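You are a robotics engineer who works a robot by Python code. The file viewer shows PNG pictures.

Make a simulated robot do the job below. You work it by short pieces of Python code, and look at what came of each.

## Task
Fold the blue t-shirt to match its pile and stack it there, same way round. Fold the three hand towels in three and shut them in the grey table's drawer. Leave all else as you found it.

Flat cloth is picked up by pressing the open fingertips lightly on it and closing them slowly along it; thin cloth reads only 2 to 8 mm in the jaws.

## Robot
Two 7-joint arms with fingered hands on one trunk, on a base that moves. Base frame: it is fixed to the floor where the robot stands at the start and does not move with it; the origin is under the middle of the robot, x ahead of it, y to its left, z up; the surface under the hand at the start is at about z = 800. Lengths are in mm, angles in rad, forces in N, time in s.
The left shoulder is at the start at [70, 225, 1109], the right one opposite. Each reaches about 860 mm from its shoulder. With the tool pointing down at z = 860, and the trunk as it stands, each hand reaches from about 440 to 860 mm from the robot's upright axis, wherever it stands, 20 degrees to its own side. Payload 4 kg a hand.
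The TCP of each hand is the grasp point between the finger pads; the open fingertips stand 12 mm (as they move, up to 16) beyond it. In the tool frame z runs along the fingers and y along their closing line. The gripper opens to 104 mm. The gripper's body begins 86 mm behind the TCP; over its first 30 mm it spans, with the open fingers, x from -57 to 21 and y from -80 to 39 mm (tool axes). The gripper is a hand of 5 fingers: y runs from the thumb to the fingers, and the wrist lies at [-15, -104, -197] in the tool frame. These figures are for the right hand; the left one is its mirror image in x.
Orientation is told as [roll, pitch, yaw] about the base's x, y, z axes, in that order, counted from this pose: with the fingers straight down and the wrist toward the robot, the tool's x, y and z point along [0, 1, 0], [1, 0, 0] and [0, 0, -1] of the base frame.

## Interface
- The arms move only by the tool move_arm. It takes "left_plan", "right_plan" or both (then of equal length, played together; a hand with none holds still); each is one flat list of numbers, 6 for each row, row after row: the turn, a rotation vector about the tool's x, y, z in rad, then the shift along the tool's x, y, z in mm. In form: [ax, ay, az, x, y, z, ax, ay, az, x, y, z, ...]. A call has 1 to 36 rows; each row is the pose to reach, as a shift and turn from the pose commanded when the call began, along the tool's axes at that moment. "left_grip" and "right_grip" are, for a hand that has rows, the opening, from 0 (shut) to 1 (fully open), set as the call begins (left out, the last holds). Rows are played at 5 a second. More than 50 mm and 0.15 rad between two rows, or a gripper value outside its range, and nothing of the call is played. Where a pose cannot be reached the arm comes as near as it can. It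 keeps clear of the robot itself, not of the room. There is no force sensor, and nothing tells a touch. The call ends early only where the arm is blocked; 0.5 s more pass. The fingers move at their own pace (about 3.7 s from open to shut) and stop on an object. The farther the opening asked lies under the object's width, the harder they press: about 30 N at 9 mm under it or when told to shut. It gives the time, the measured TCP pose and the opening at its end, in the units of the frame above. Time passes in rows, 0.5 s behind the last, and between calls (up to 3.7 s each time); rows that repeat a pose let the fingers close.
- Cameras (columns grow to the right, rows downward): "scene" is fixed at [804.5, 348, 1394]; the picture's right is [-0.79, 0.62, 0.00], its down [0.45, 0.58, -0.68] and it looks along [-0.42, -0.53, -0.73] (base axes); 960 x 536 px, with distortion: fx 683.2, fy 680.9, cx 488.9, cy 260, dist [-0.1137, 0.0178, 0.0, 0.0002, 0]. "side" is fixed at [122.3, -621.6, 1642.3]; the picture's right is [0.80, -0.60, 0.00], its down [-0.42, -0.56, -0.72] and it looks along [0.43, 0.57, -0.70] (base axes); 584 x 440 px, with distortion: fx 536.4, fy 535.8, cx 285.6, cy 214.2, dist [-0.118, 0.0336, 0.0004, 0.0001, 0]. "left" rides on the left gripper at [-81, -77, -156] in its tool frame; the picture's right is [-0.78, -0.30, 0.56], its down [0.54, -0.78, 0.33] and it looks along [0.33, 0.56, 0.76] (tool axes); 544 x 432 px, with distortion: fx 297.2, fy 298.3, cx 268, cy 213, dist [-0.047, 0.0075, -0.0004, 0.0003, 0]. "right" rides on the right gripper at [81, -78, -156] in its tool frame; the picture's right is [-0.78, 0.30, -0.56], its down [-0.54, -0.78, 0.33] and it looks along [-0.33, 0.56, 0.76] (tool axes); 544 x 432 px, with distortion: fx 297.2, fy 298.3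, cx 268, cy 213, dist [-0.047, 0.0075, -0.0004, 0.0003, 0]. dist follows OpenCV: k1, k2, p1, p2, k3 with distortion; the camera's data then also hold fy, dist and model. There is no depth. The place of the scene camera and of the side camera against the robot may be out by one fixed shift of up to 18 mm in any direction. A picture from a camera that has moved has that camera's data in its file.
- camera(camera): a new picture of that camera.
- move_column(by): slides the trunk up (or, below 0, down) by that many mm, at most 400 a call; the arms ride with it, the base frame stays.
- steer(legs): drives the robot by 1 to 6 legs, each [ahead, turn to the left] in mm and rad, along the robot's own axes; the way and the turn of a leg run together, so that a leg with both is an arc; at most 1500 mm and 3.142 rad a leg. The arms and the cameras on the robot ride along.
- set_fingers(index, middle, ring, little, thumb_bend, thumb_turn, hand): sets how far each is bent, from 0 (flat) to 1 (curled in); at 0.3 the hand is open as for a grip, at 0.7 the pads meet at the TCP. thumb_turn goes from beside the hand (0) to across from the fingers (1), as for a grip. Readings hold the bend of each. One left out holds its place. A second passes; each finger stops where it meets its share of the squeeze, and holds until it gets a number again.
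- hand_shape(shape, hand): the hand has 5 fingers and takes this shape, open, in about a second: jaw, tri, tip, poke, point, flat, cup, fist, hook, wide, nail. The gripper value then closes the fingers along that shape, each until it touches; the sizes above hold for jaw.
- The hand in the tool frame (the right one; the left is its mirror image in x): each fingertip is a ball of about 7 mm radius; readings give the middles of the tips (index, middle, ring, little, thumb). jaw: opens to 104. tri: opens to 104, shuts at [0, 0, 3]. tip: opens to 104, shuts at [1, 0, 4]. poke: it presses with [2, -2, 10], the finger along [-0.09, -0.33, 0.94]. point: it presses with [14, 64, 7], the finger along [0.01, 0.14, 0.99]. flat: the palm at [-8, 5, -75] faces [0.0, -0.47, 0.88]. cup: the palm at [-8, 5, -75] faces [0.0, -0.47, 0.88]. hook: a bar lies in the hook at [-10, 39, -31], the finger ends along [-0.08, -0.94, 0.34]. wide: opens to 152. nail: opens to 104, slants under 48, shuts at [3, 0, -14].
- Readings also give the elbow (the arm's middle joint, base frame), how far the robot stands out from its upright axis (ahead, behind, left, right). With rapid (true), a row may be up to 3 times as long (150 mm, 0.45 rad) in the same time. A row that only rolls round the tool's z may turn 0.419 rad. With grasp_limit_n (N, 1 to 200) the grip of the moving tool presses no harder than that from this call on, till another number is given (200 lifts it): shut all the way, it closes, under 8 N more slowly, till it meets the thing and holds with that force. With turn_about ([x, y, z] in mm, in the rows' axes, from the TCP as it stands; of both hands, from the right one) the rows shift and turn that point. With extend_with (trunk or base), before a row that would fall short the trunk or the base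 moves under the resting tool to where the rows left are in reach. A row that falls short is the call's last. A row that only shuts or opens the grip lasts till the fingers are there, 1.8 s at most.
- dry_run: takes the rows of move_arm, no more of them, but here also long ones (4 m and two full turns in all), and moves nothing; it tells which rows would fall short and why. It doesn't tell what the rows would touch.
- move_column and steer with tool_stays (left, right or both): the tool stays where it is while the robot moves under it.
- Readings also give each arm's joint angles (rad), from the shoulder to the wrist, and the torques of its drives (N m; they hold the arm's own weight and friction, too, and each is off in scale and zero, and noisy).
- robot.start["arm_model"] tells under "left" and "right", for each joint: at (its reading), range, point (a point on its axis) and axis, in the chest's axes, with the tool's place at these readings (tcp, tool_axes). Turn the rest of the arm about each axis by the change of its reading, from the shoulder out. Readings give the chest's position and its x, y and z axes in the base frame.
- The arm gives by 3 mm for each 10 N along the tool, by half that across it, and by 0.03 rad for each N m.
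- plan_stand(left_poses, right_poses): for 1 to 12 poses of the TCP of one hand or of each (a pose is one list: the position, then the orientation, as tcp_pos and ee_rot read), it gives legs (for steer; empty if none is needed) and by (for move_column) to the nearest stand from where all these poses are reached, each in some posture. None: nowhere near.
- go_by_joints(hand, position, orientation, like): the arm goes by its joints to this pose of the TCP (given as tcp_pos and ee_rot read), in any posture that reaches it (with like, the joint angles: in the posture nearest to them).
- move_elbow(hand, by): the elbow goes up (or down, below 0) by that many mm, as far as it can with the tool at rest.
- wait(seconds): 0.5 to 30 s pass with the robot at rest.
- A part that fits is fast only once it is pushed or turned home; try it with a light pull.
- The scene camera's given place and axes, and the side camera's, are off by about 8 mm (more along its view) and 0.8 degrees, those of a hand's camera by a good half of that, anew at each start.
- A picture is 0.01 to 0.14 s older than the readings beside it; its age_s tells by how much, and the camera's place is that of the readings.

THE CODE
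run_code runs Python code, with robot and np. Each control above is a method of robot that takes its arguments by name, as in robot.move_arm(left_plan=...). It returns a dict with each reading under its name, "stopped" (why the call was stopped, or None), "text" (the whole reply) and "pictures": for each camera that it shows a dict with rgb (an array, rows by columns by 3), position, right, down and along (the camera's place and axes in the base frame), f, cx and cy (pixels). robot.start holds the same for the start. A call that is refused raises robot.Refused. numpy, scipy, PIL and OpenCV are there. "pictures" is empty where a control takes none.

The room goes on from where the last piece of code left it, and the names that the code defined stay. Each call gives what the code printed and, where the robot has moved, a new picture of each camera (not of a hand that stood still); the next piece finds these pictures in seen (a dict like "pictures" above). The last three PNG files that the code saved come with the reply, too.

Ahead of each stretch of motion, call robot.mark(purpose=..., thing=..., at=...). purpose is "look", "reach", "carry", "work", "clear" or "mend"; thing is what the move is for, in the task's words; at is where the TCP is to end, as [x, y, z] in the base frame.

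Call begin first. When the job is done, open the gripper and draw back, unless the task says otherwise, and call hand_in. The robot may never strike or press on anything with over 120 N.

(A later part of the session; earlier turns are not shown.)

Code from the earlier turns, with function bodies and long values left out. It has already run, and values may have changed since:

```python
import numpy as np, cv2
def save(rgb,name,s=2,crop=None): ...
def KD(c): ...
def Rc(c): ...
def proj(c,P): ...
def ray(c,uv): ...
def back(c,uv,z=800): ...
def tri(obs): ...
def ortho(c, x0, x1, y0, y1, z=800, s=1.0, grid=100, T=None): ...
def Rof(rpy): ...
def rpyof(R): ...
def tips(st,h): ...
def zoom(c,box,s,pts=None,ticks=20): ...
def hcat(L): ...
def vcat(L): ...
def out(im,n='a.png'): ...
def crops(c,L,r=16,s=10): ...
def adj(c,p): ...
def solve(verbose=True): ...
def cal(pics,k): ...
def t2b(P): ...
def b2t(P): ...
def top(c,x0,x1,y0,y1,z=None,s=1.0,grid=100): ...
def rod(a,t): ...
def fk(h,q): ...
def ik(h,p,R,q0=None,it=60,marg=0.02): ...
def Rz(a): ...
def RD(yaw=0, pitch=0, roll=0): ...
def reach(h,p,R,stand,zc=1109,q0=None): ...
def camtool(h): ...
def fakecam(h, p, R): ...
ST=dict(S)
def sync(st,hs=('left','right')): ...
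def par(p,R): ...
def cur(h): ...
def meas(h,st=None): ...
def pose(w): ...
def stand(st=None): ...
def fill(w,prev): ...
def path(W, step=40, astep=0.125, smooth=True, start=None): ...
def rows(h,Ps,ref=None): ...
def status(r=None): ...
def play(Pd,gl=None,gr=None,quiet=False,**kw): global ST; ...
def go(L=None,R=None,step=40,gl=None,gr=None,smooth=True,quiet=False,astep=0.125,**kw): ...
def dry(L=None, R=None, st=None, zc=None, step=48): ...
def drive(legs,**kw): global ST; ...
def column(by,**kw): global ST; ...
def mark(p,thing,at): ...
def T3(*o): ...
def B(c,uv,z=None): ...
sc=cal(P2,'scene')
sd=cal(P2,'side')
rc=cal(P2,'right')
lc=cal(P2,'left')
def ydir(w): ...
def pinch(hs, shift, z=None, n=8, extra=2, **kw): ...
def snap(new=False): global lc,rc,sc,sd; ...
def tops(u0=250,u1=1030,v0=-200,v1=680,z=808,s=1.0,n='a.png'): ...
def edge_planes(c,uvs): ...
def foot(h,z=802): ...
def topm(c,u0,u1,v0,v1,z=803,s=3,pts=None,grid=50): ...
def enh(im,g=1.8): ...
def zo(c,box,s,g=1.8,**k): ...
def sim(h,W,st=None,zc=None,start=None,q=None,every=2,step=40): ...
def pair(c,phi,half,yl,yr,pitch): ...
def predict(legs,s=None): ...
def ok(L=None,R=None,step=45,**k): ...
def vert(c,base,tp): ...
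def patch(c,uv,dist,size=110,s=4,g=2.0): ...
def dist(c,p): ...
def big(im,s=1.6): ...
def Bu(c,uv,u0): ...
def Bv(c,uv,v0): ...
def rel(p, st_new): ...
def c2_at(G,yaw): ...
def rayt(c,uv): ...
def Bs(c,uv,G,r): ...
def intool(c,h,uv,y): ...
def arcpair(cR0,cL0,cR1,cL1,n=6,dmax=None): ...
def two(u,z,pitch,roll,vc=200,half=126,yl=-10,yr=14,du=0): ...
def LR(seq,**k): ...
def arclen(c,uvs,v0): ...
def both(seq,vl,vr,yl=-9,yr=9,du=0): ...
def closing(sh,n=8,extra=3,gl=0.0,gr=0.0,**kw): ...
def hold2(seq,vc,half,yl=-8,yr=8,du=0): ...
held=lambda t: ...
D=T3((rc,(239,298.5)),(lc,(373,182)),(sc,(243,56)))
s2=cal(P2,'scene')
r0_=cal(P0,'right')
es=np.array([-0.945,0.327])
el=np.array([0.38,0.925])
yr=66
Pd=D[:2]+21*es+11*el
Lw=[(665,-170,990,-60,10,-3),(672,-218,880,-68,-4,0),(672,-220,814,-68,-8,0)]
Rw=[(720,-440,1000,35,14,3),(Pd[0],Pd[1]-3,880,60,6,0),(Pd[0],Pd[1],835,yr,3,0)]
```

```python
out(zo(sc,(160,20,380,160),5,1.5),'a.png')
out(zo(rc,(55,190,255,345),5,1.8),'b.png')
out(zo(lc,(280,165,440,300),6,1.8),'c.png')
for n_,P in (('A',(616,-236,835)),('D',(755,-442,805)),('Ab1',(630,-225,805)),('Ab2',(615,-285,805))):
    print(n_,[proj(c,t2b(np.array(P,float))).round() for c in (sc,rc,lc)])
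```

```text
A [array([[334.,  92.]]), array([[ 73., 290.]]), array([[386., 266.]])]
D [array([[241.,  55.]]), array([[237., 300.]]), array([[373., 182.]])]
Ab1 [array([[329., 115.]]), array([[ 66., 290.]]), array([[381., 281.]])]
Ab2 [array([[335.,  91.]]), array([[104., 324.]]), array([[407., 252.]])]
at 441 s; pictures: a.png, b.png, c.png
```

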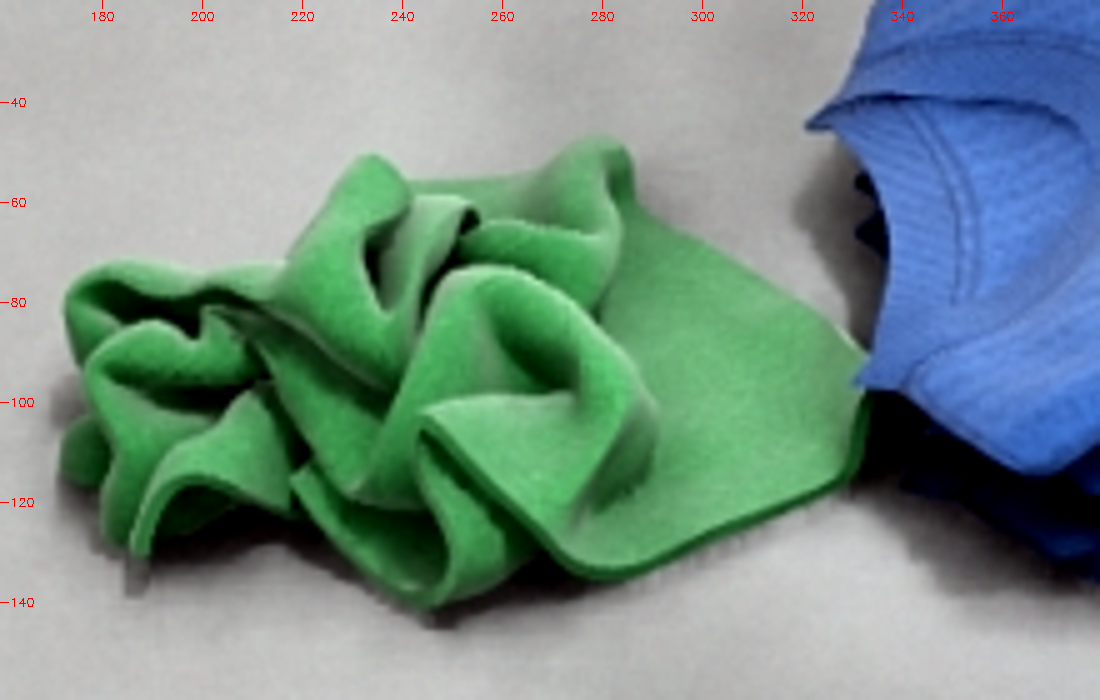

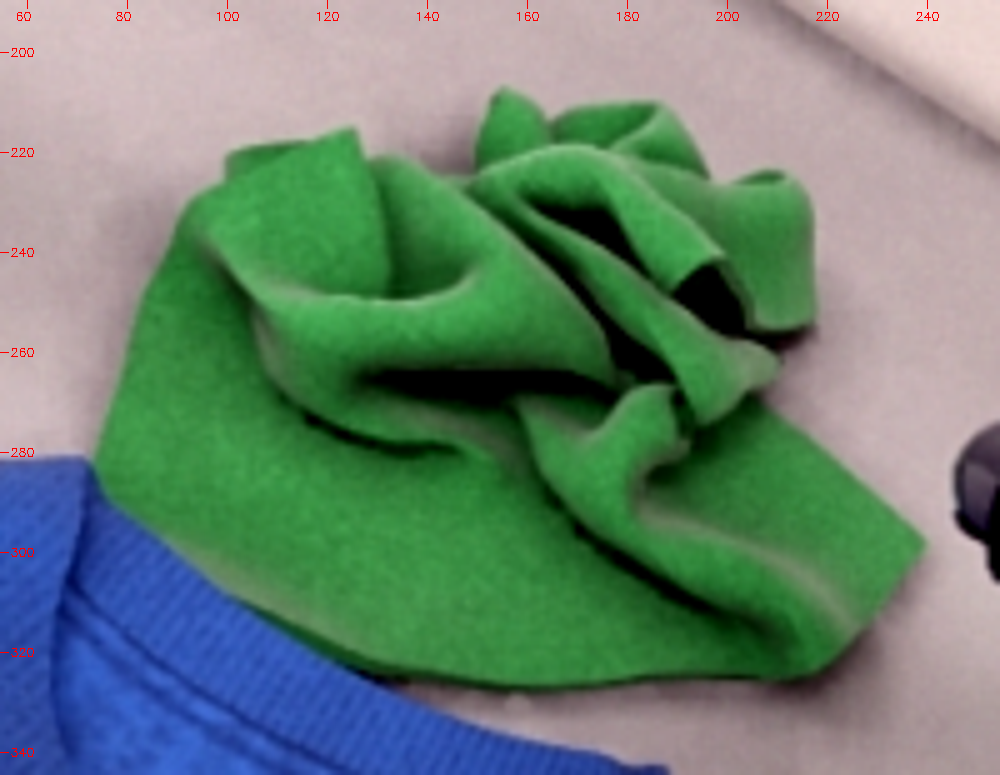

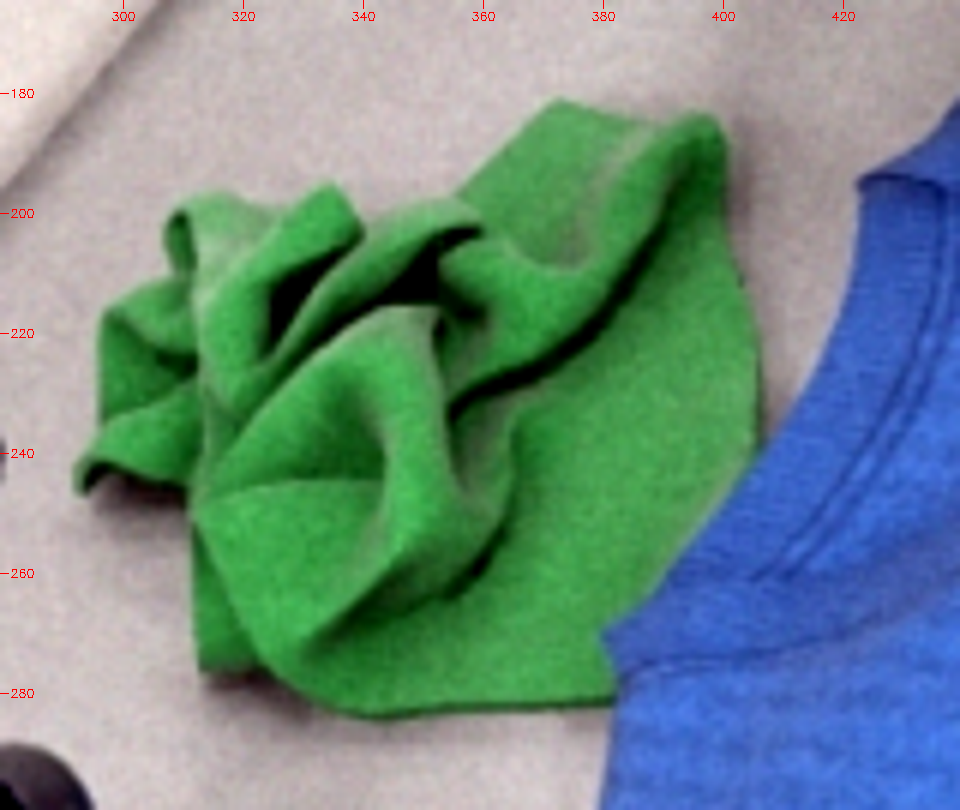

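```python
print([ (k,ST[k]) for k in ST if 'out' in k or 'stands' in k])
mark('reach','green hand towel',(739,-425,835))
drive([[95,0]])
Lw1=[(665,-170,990,-60,10,-3),(672,-215,890,-68,-4,0)]
Rw1=[(720,-440,1000,35,14,3),(739.2,-428.4,880,60,6,0),(739.2,-425.4,850,66,3,0)]
print(ok(L=Lw1,R=Rw1))
```

```text
[('stands out', [590.0, 270.0, 510.0, 430.0])]
left [ 635.   -79.4 1063.5  -40.6   25.3   -7.8] gap 25.5 q [ 0.74  0.7  -0.57  2.13  1.01 -1.08  0.3 ] elbow [ 373.  279. 1026.]
right [ 650.4 -359.7 1062.9    4.3   25.3    5.1] gap 27.0 q [ 0.47  0.43 -0.13  2.28  0.4  -1.53  0.38] elbow [ 326. -510.  944.]
stand [ 106.9 -147.9   -0.8] chest z 1204.6 stopped None t 442.5
Traceback (most recent call last):
  File "code176", line 6, in <module>
    print(ok(L=Lw1,R=Rw1))
          ~~^^^^^^^^^^^^^
  File "code66", line 4, in ok
    Pd=path(W,step); N=len(next(iter(Pd.values()))); idx=np.unique(np.linspace(0,N-1,min(N,36)).round().astype(int))
  File "code9", line 29, in path
    D={h:(PchipInterpolator(t,A[h])(tt) if smooth and n>2 else np.stack([np.interp(tt,t,A[h][:,j]) for j in range(6)],1)) for h in A}
          ~~~~~~~~~~~~~~~~~^^^^^^^^
ValueError: The length of `y` along `axis`=0 doesn't match the length of `x`
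at 443 s; pictures: scene, right, left, side
```

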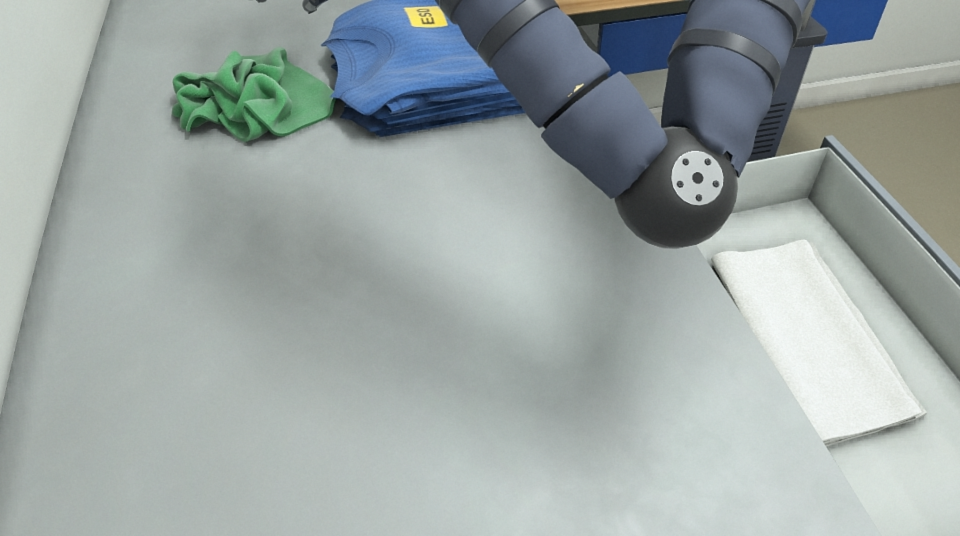

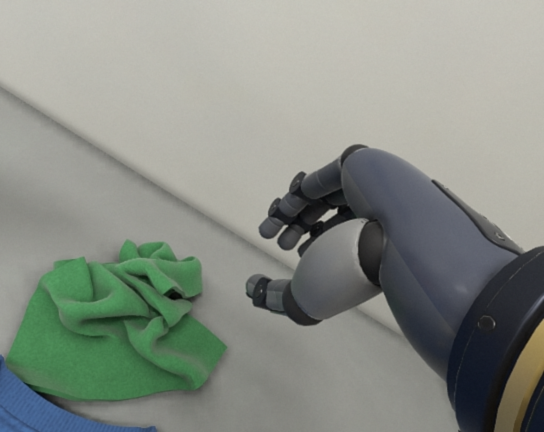

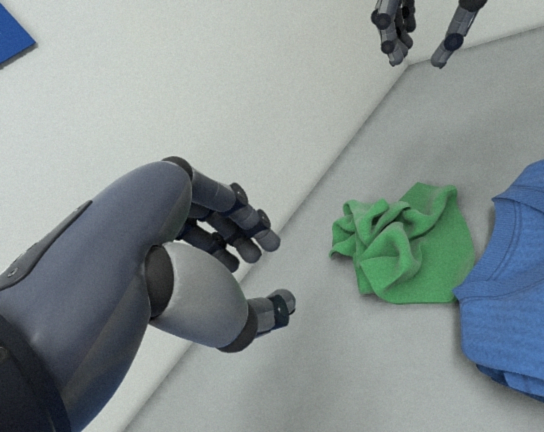

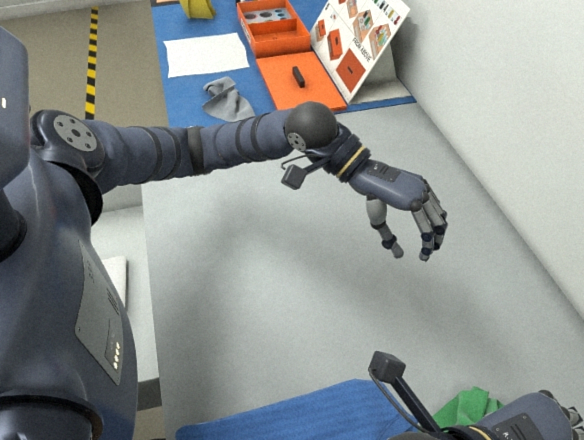

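```python
Lw1=[(665,-150,1000,-56,12,-3),(672,-208,910,-66,-2,0),(672,-218,865,-68,-6,0)]
Rw1=[(720,-425,1000,35,14,3),(739.2,-428.4,890,60,6,0),(739.2,-425.4,850,66,3,0)]
if ok(L=Lw1,R=Rw1):
    go(L=Lw1,R=Rw1,gl=0.2,gr=0.28)
snap()
out(zo(rc,(150,170,400,400),4,1.8),'a.png'); out(zo(lc,(200,150,500,420),3.5,1.8),'b.png'); out(zo(sc,(160,0,400,170),4.5,1.5),'c.png')
```

```text
left [ 673.  -218.2  864.4  -67.7   -6.     0.1] gap 18.4 q [ 0.99  0.16 -1.07  1.3   1.03 -1.21 -0.25] elbow [ 462.  104. 1032.]
right [ 739.7 -426.6  849.    65.8    2.8    0.1] gap 30.2 q [ 0.8   0.47 -0.33  1.01  1.2  -1.44 -1.15] elbow [ 398. -523. 1011.]
stand [ 106.9 -147.9   -0.8] chest z 1204.6 stopped None t 445.4
at 445 s; pictures: scene, right, left, side, a.png, b.png, c.png
```

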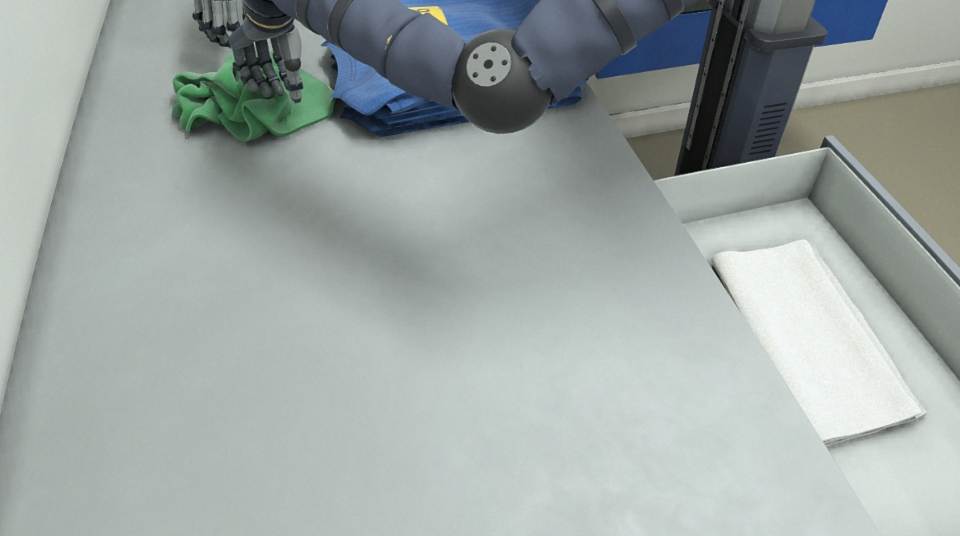

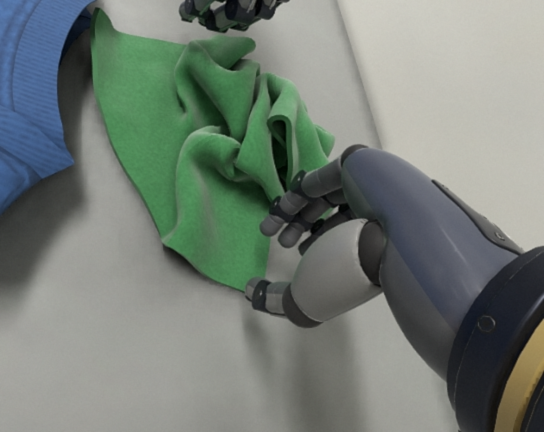

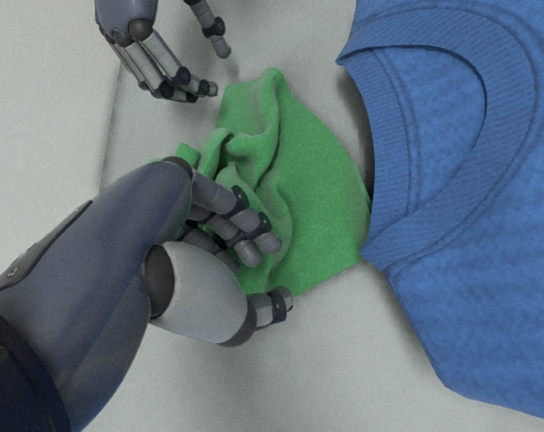

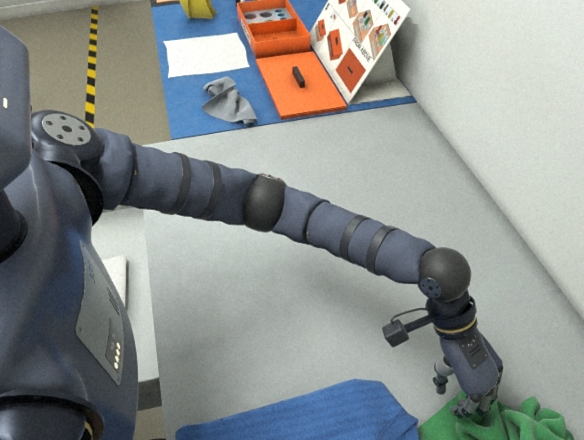

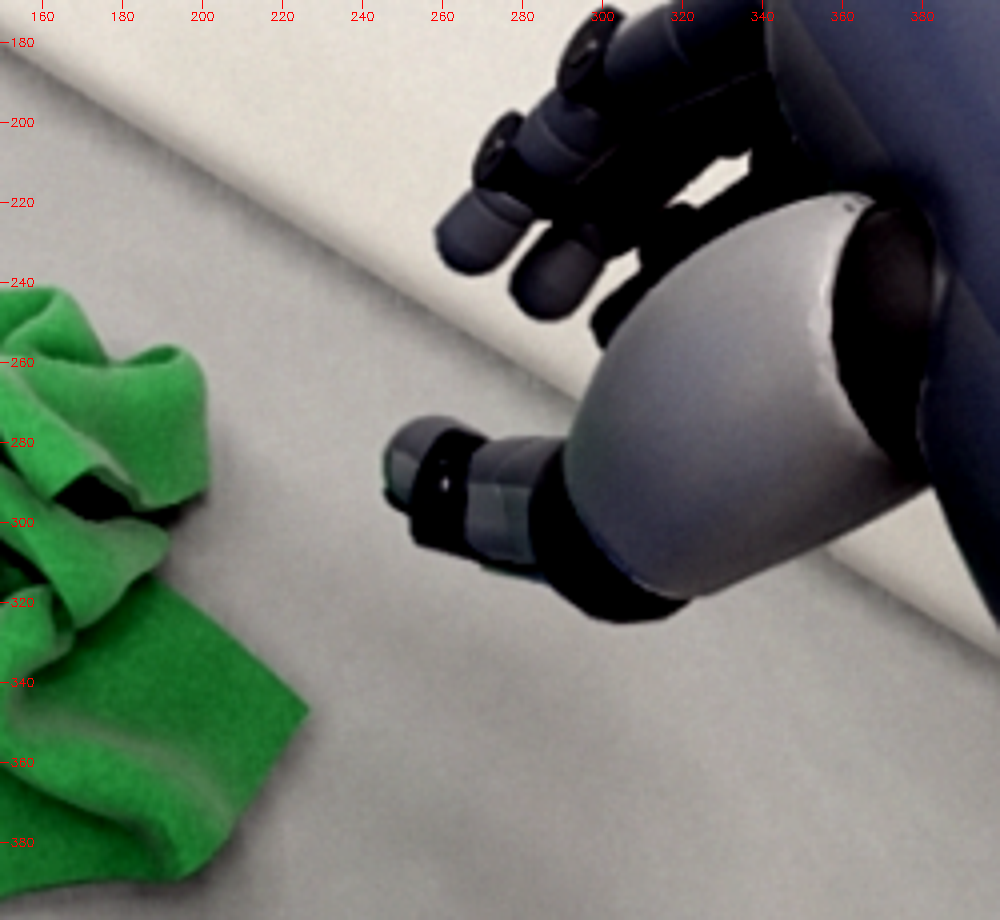

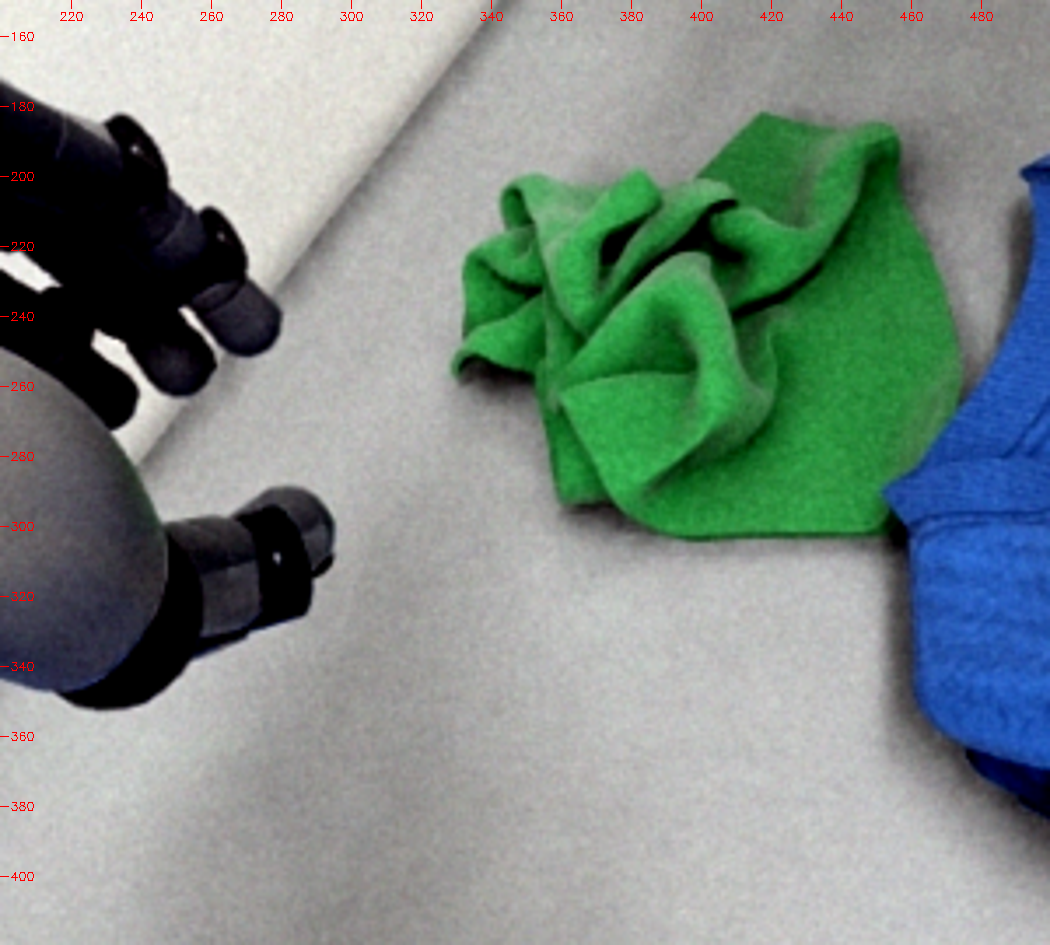

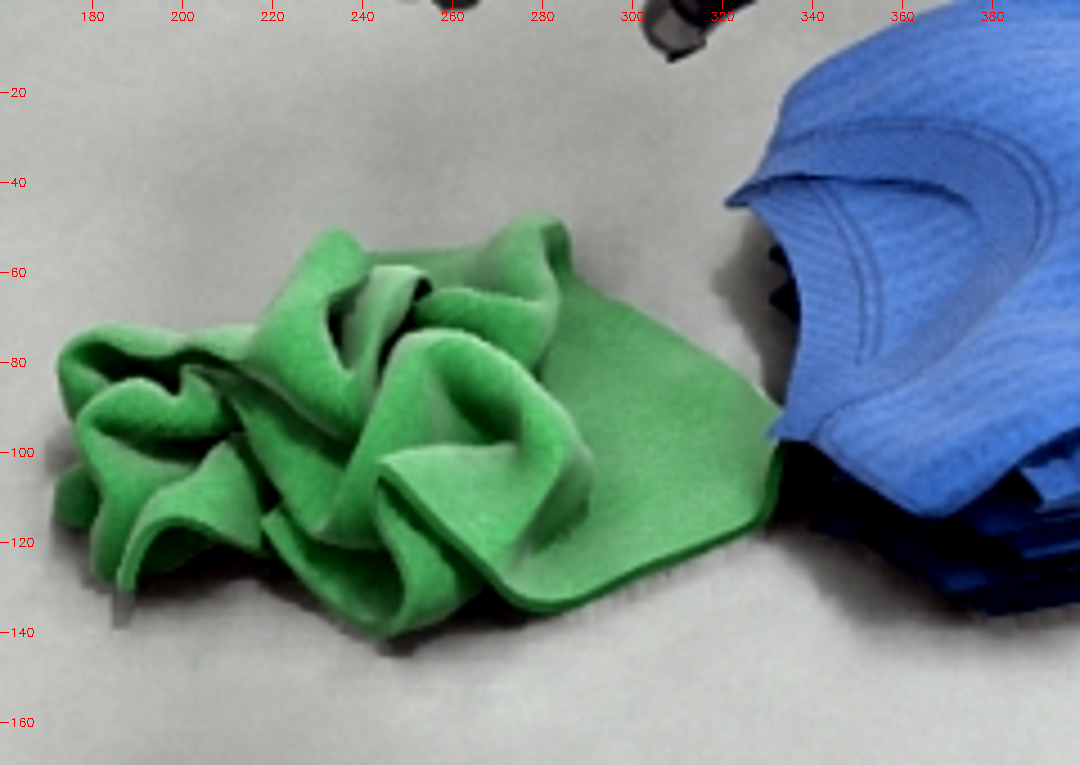

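```python
snap()
def tipsT(h):
    return np.array([b2t(np.array(t,float)) for t in ST[h+'_fingertips']]) if np.abs(np.array(ST[h+'_fingertips'])).max()>300 else None
print(ST['left_fingertips'],ST['right_fingertips'])
def tipw(h,w,tips=None):
    tips=np.array(ST[h+'_fingertips'] if tips is None else tips,float); w=np.array(w,float)
    R_=RD(*w[3:6]); return w[:3]+tips@R_.T
print(RD(0,0,0))
def ov(c,pts,col=(255,0,0)):
    d=dict(c); r=c['rgb'].copy()
    for p in pts:
        x,y=proj(c,t2b(np.array(p,float)))[0]; cv2.circle(r,(int(round(x)),int(round(y))),2,col,-1)
    d['rgb']=r; return d
import cv2
tR=tipw('right',(739.2,-425.4,810,66,3,0)); tL=tipw('left',(672,-220,814,-68,-8,0))
print(tR.round(),tL.round())
tR[:,2]=803; tL[:,2]=803
out(zo(ov(rc,tR),(130,120,350,340),4.5,1.5),'a.png'); out(zo(ov(ov(lc,tL),tR),(170,40,420,340),3.5,1.5),'b.png'); out(zo(rc,(60,0,260,150),5,1.5),'c.png')
```

```text
[[-5.8, 17.8, 4.1], [11.1, 16.3, 3.5], [27.1, 17.4, -0.2], [42.5, 20.6, -12.1], [0.9, -17.9, 2.8]] [[5.7, 22.3, 4.1], [-11.4, 22.2, 3.6], [-26.9, 21.7, -0.2], [-41.6, 24.1, -12.8], [-0.5, -23.6, 2.9]]
[[ 0.  1.  0.]
 [ 1.  0.  0.]
 [ 0.  0. -1.]]
[[ 743. -403.  807.]
 [ 759. -410.  808.]
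 [ 773. -417.  811.]
 [ 787. -421.  824.]
 [ 730. -447.  806.]] [[ 673. -238.  807.]
 [ 688. -230.  808.]
 [ 704. -226.  812.]
 [ 720. -225.  823.]
 [ 666. -203.  814.]]
at 445 s; pictures: a.png, b.png, c.png
```

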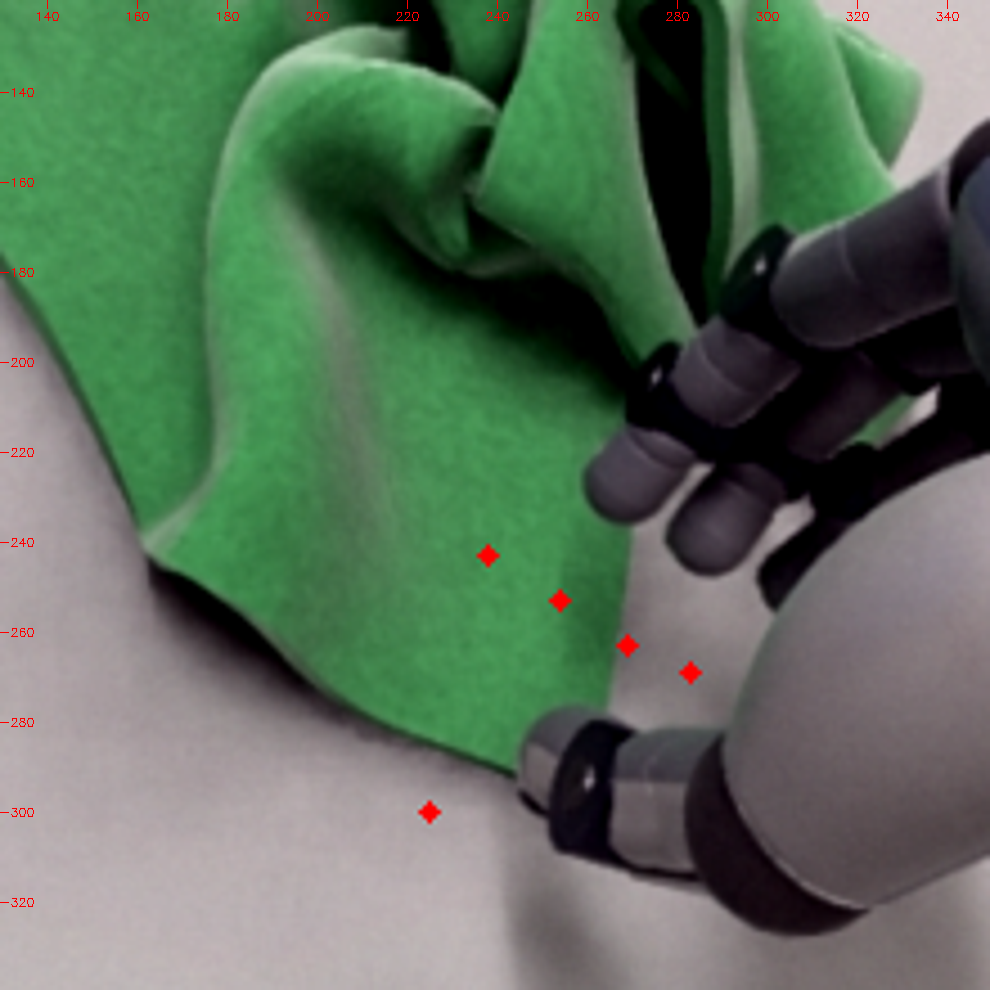

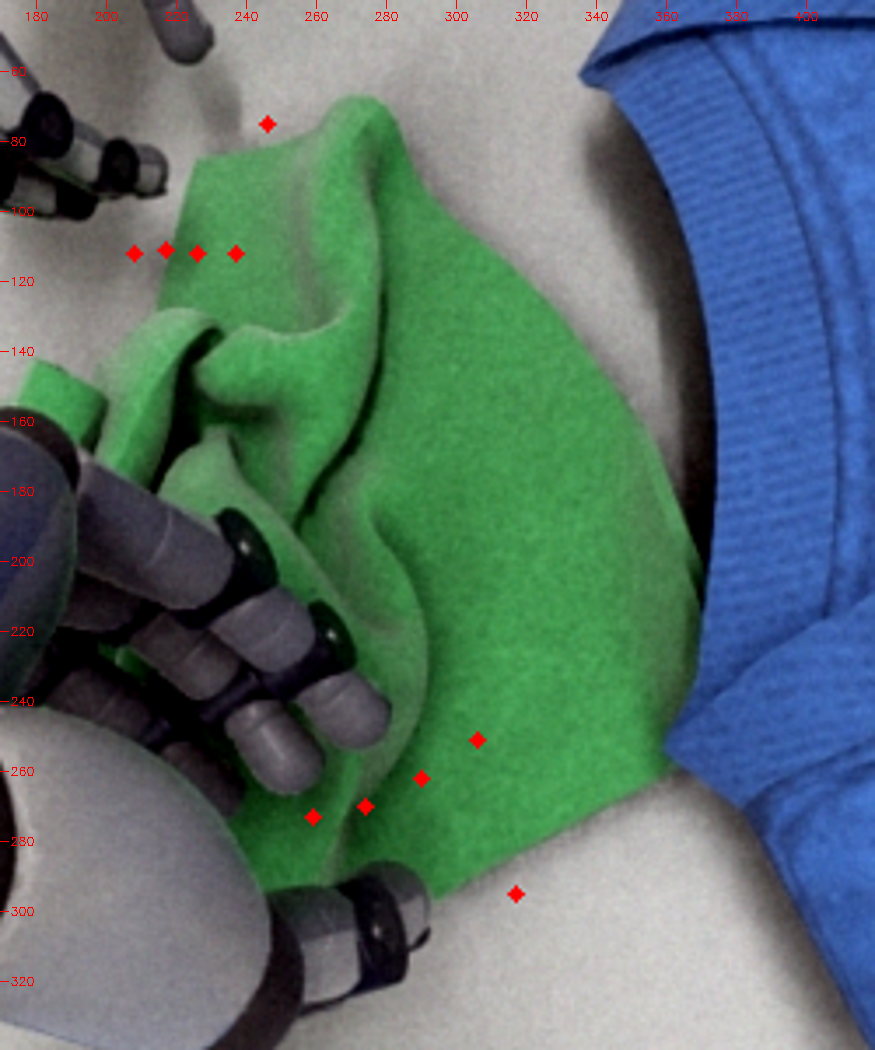

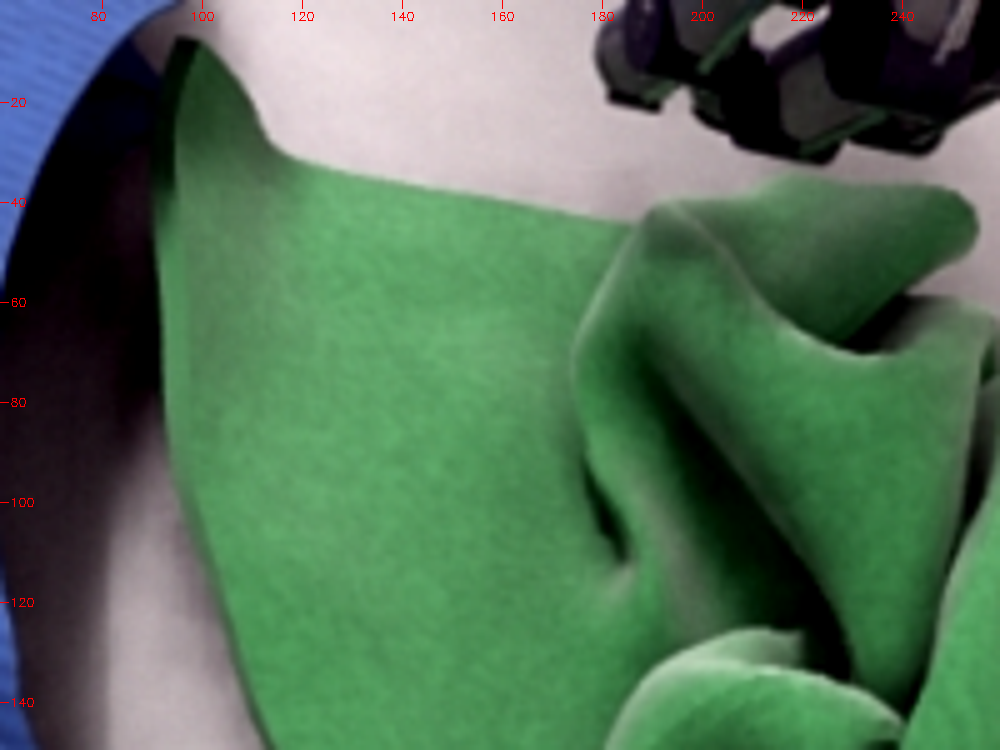

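```python
mark('reach','green hand towel',(739,-425,810))
Lg=[(672,-220,835,-68,-8,0),(672,-220,814.5,-68,-8,0)]
Rg=[(739.2,-425.4,825,66,3,0),(739.2,-425.4,809.5,66,3,0)]
go(L=Lg,R=Rg,step=14,quiet=True)
pinch(['right'],12,quiet=True)
print('right held',held(ST['right_fingertips']))
mark('work','green hand towel',(730,-151,814))
w=cur('left'); d=np.array([np.cos(np.radians(50)),np.sin(np.radians(50))])
W=[np.r_[w[:2]+d*45,w[2],-64,-8,0],np.r_[w[:2]+d*85,w[2],-60,-8,0]]
if ok(L=W): go(L=W,step=18)
```

```text
right held 13.65
left [ 726.5 -159.4  819.9  -60.2   -7.1    0.3] gap 18.4 q [ 0.97  0.18 -1.02  1.07  1.03 -1.12 -0.36] elbow [ 459.  111. 1029.]
right [ 744.5 -414.7  814.3   65.8    3.1   -0.2] gap 0.0 q [ 0.79  0.42 -0.34  0.91  1.19 -1.36 -1.23] elbow [ 402. -507. 1005.]
stand [ 106.9 -147.9   -0.8] chest z 1204.8 stopped None t 450.8
at 451 s; pictures: scene, right, left, side
```

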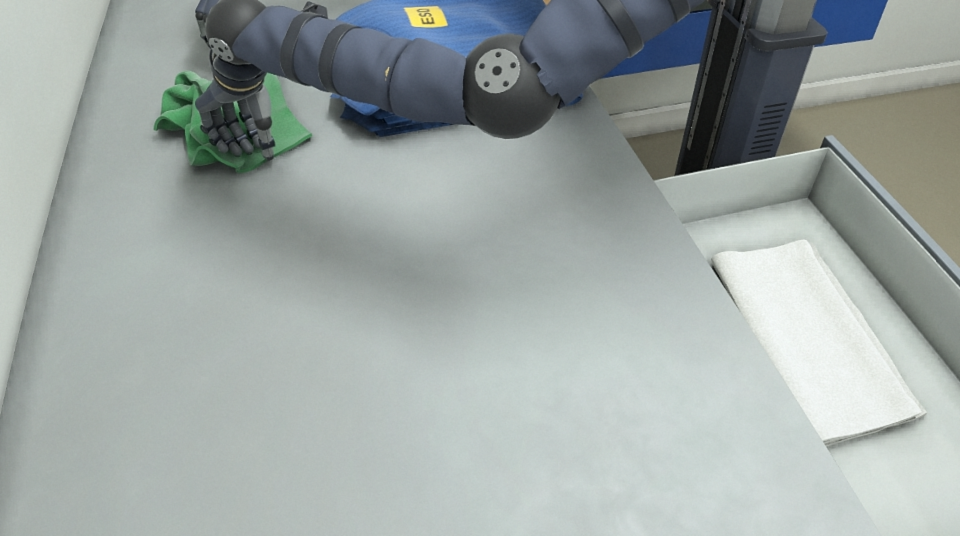

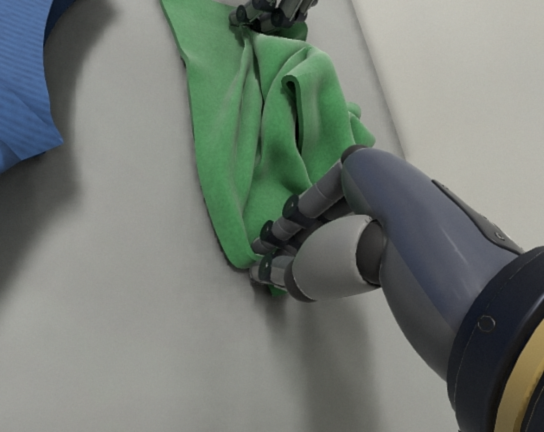

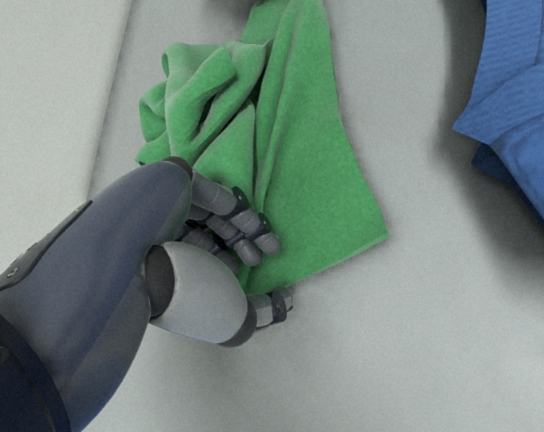

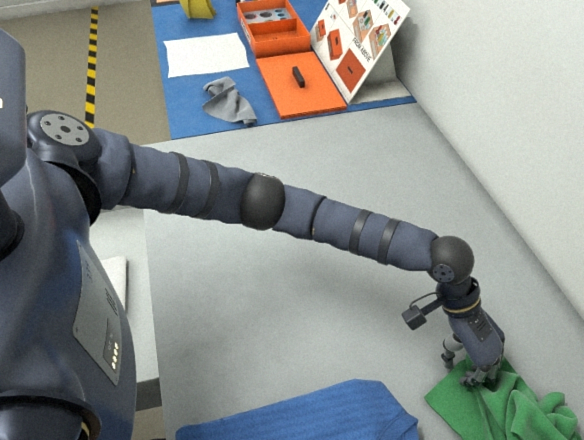

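```python
snap()
out(zo(lc,(260,120,420,330),4.5,1.5),'a.png'); out(zo(sc,(230,70,350,175),7,1.5),'b.png'); out(zo(sd,(410,340,510,440),8,1.5),'c.png')
print(T3((lc,(388,237)),(sc,(312,136)),(sd,(425,398))))
print(B(lc,[(388,237),(368,185),(340,120),(340,262),(300,282)],804).round(1))
print(B(sc,[(312,136),(295,115),(282,98),(290,149)],804).round(1))
```

```text
[ 658.3 -183.2  802.9] [3.  0.9 2.9]
[ 658.29 -183.19  802.88]
[[ 656.2 -180.5  804. ]
 [ 667.2 -213.   804. ]
 [ 685.3 -261.8  804. ]
 [ 684.4 -165.9  804. ]
 [ 710.6 -152.6  804. ]]
[[ 657.8 -183.   804. ]
 [ 678.  -242.   804. ]
 [ 694.5 -293.2  804. ]
 [ 690.  -162.2  804. ]]
at 451 s; pictures: a.png, b.png, c.png
```

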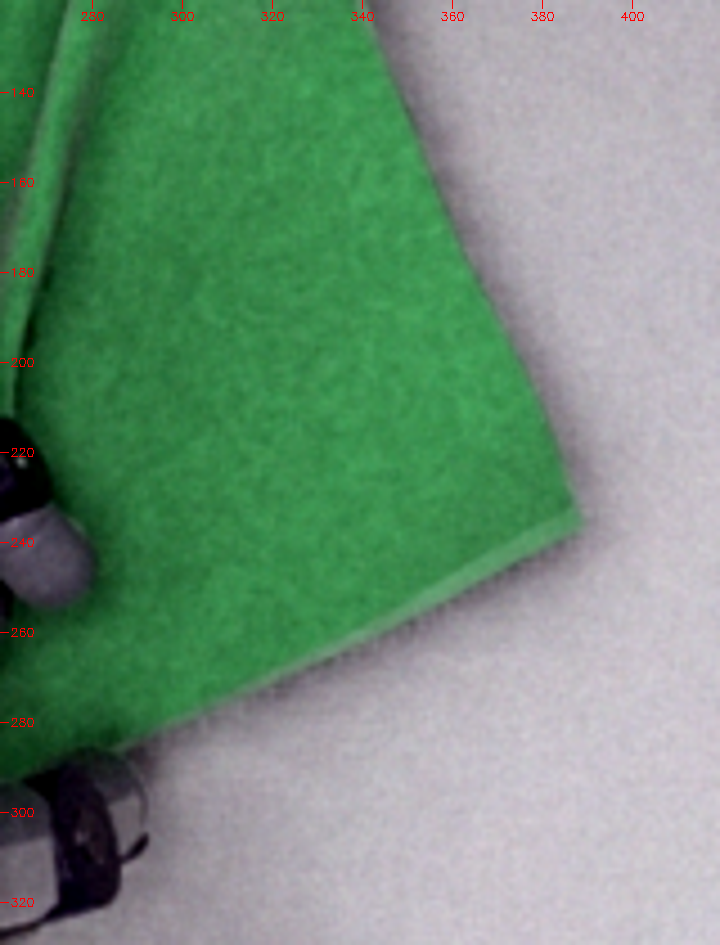

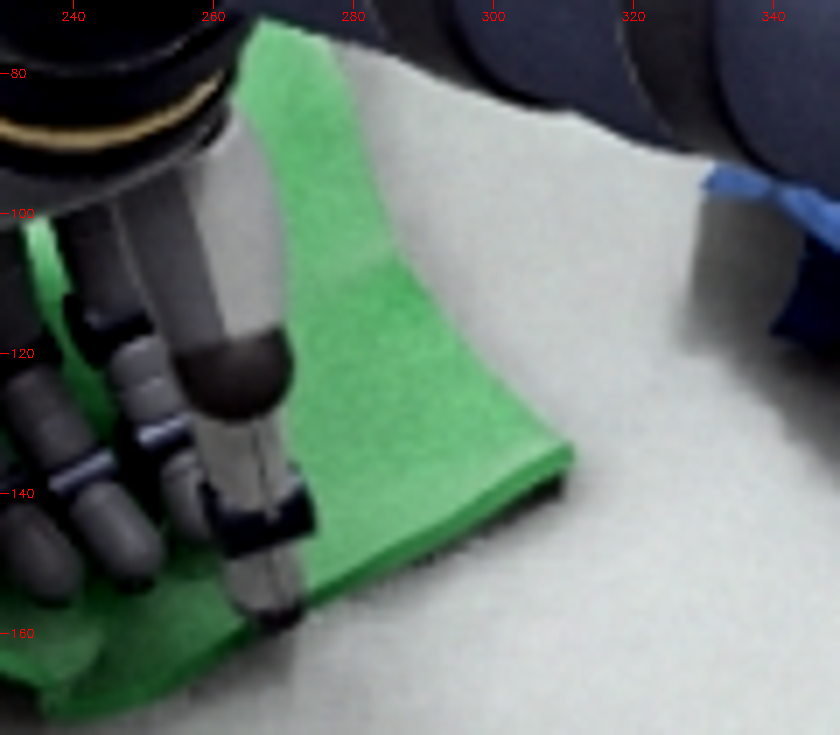

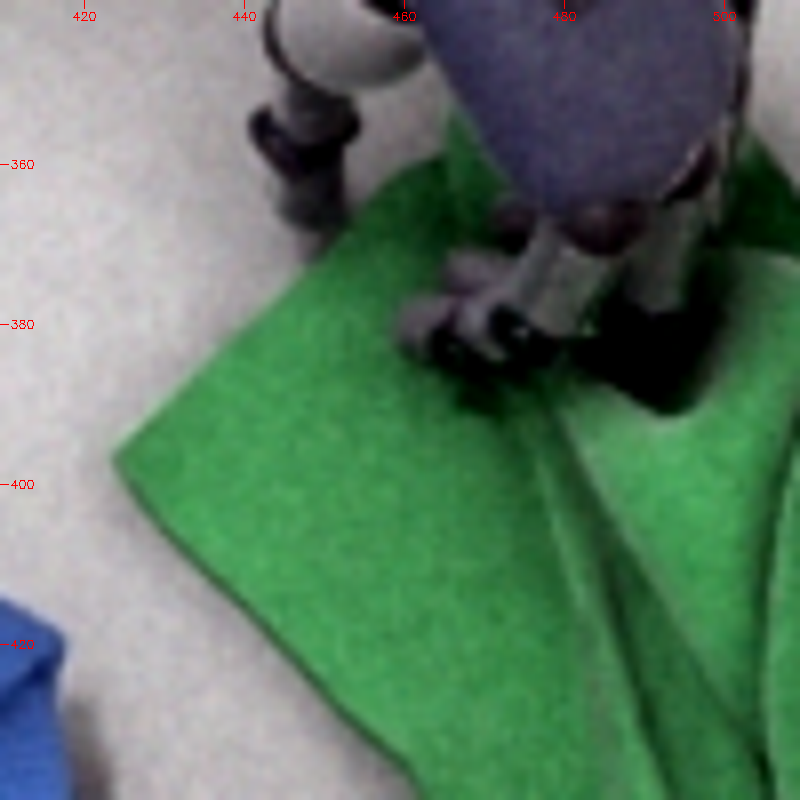

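```python
w=cur('left'); d=np.array([np.cos(np.radians(15)),np.sin(np.radians(15))])
p1=np.r_[w[:2]+d*30,816.5,-58,-8,0]
W2=[np.r_[p1[:2]+[-3,0],850,-52,-7,0],(722,-172,862,-22,-2,0),(704,-186,845,6,2,0)]
if ok(L=[p1]+W2):
    go(L=[p1],step=15,quiet=True)
    mark('reach','green hand towel',(704,-186,810))
    go(L=W2,gl=0.28,step=30)
```

```text
left [ 704.4 -186.7  843.9    5.8    1.9   -0.2] gap 28.9 q [ 0.84  0.08 -1.08  1.41  0.15 -1.48  1.14] elbow [434.  80. 992.]
right [ 745.3 -414.2  814.2   65.8    3.1   -0.1] gap 0.0 q [ 0.79  0.42 -0.34  0.9   1.19 -1.36 -1.23] elbow [ 402. -507. 1005.]
stand [ 106.9 -147.9   -0.8] chest z 1204.6 stopped None t 454.9
at 455 s; pictures: scene, left, side
```

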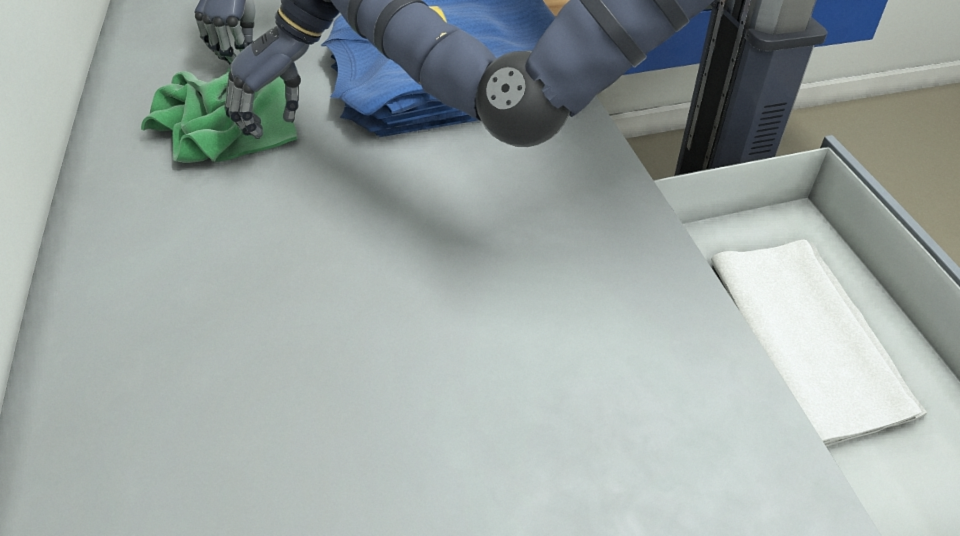

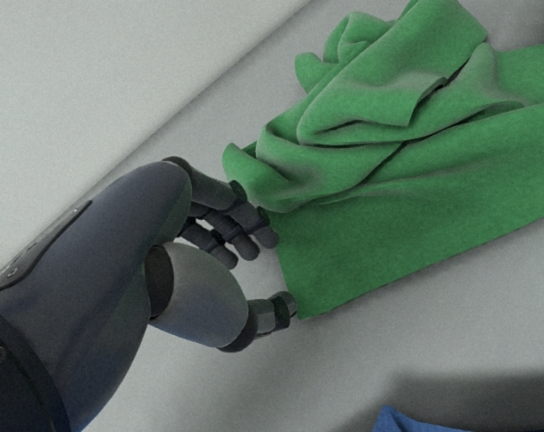

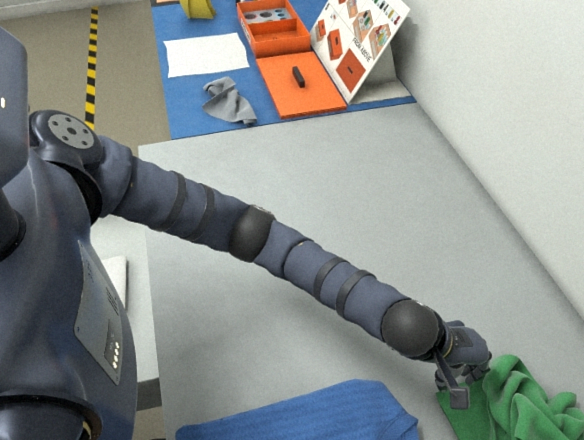

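```python
snap()
print(B(lc,[(298,320),(340,303),(400,277),(280,262),(273,235)],804).round(1))
print(B(sc,[(298,137),(250,151)],804).round(1))
tL=tipw('left',(700,-193,810,8,2,0)); print(tL.round()); tL[:,2]=803
out(zo(ov(lc,tL),(220,170,420,350),5,1.5),'a.png')
```

```text
[[ 678.6 -178.7  804. ]
 [ 679.4 -211.8  804. ]
 [ 681.1 -253.2  804. ]
 [ 724.6 -175.6  804. ]
 [ 749.4 -175.2  804. ]]
[[ 677.3 -186.6  804. ]
 [ 744.8 -174.6  804. ]]
[[ 723. -196.  807.]
 [ 720. -179.  807.]
 [ 719. -163.  810.]
 [ 718. -148.  823.]
 [ 678. -196.  807.]]
at 455 s; pictures: a.png
```

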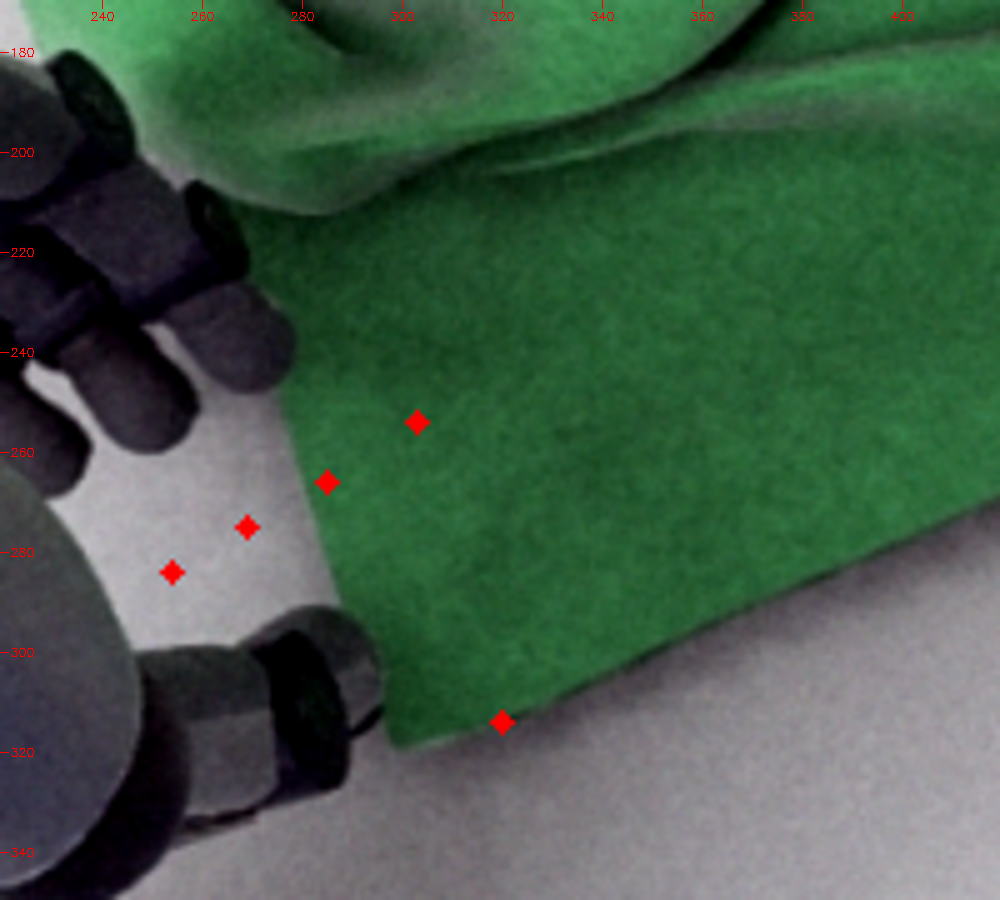

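```python
out(zo(sc,(210,0,370,160),6,1.5),'a.png')
print(Bv(sc,(299,78),-190),Bv(sc,(298,104),-190),Bv(sc,(289,118),-190))
print(T3((lc,(386,406)),(sc,(330,97))))
```

```text
[ 656.93 -190.    894.42] [ 666.37 -190.    855.12] [ 682.86 -190.    835.47]
[ 621.9 -227.4  833.5] [0.9 0.9]
[ 621.86 -227.36  833.47]
at 455 s; pictures: a.png
```

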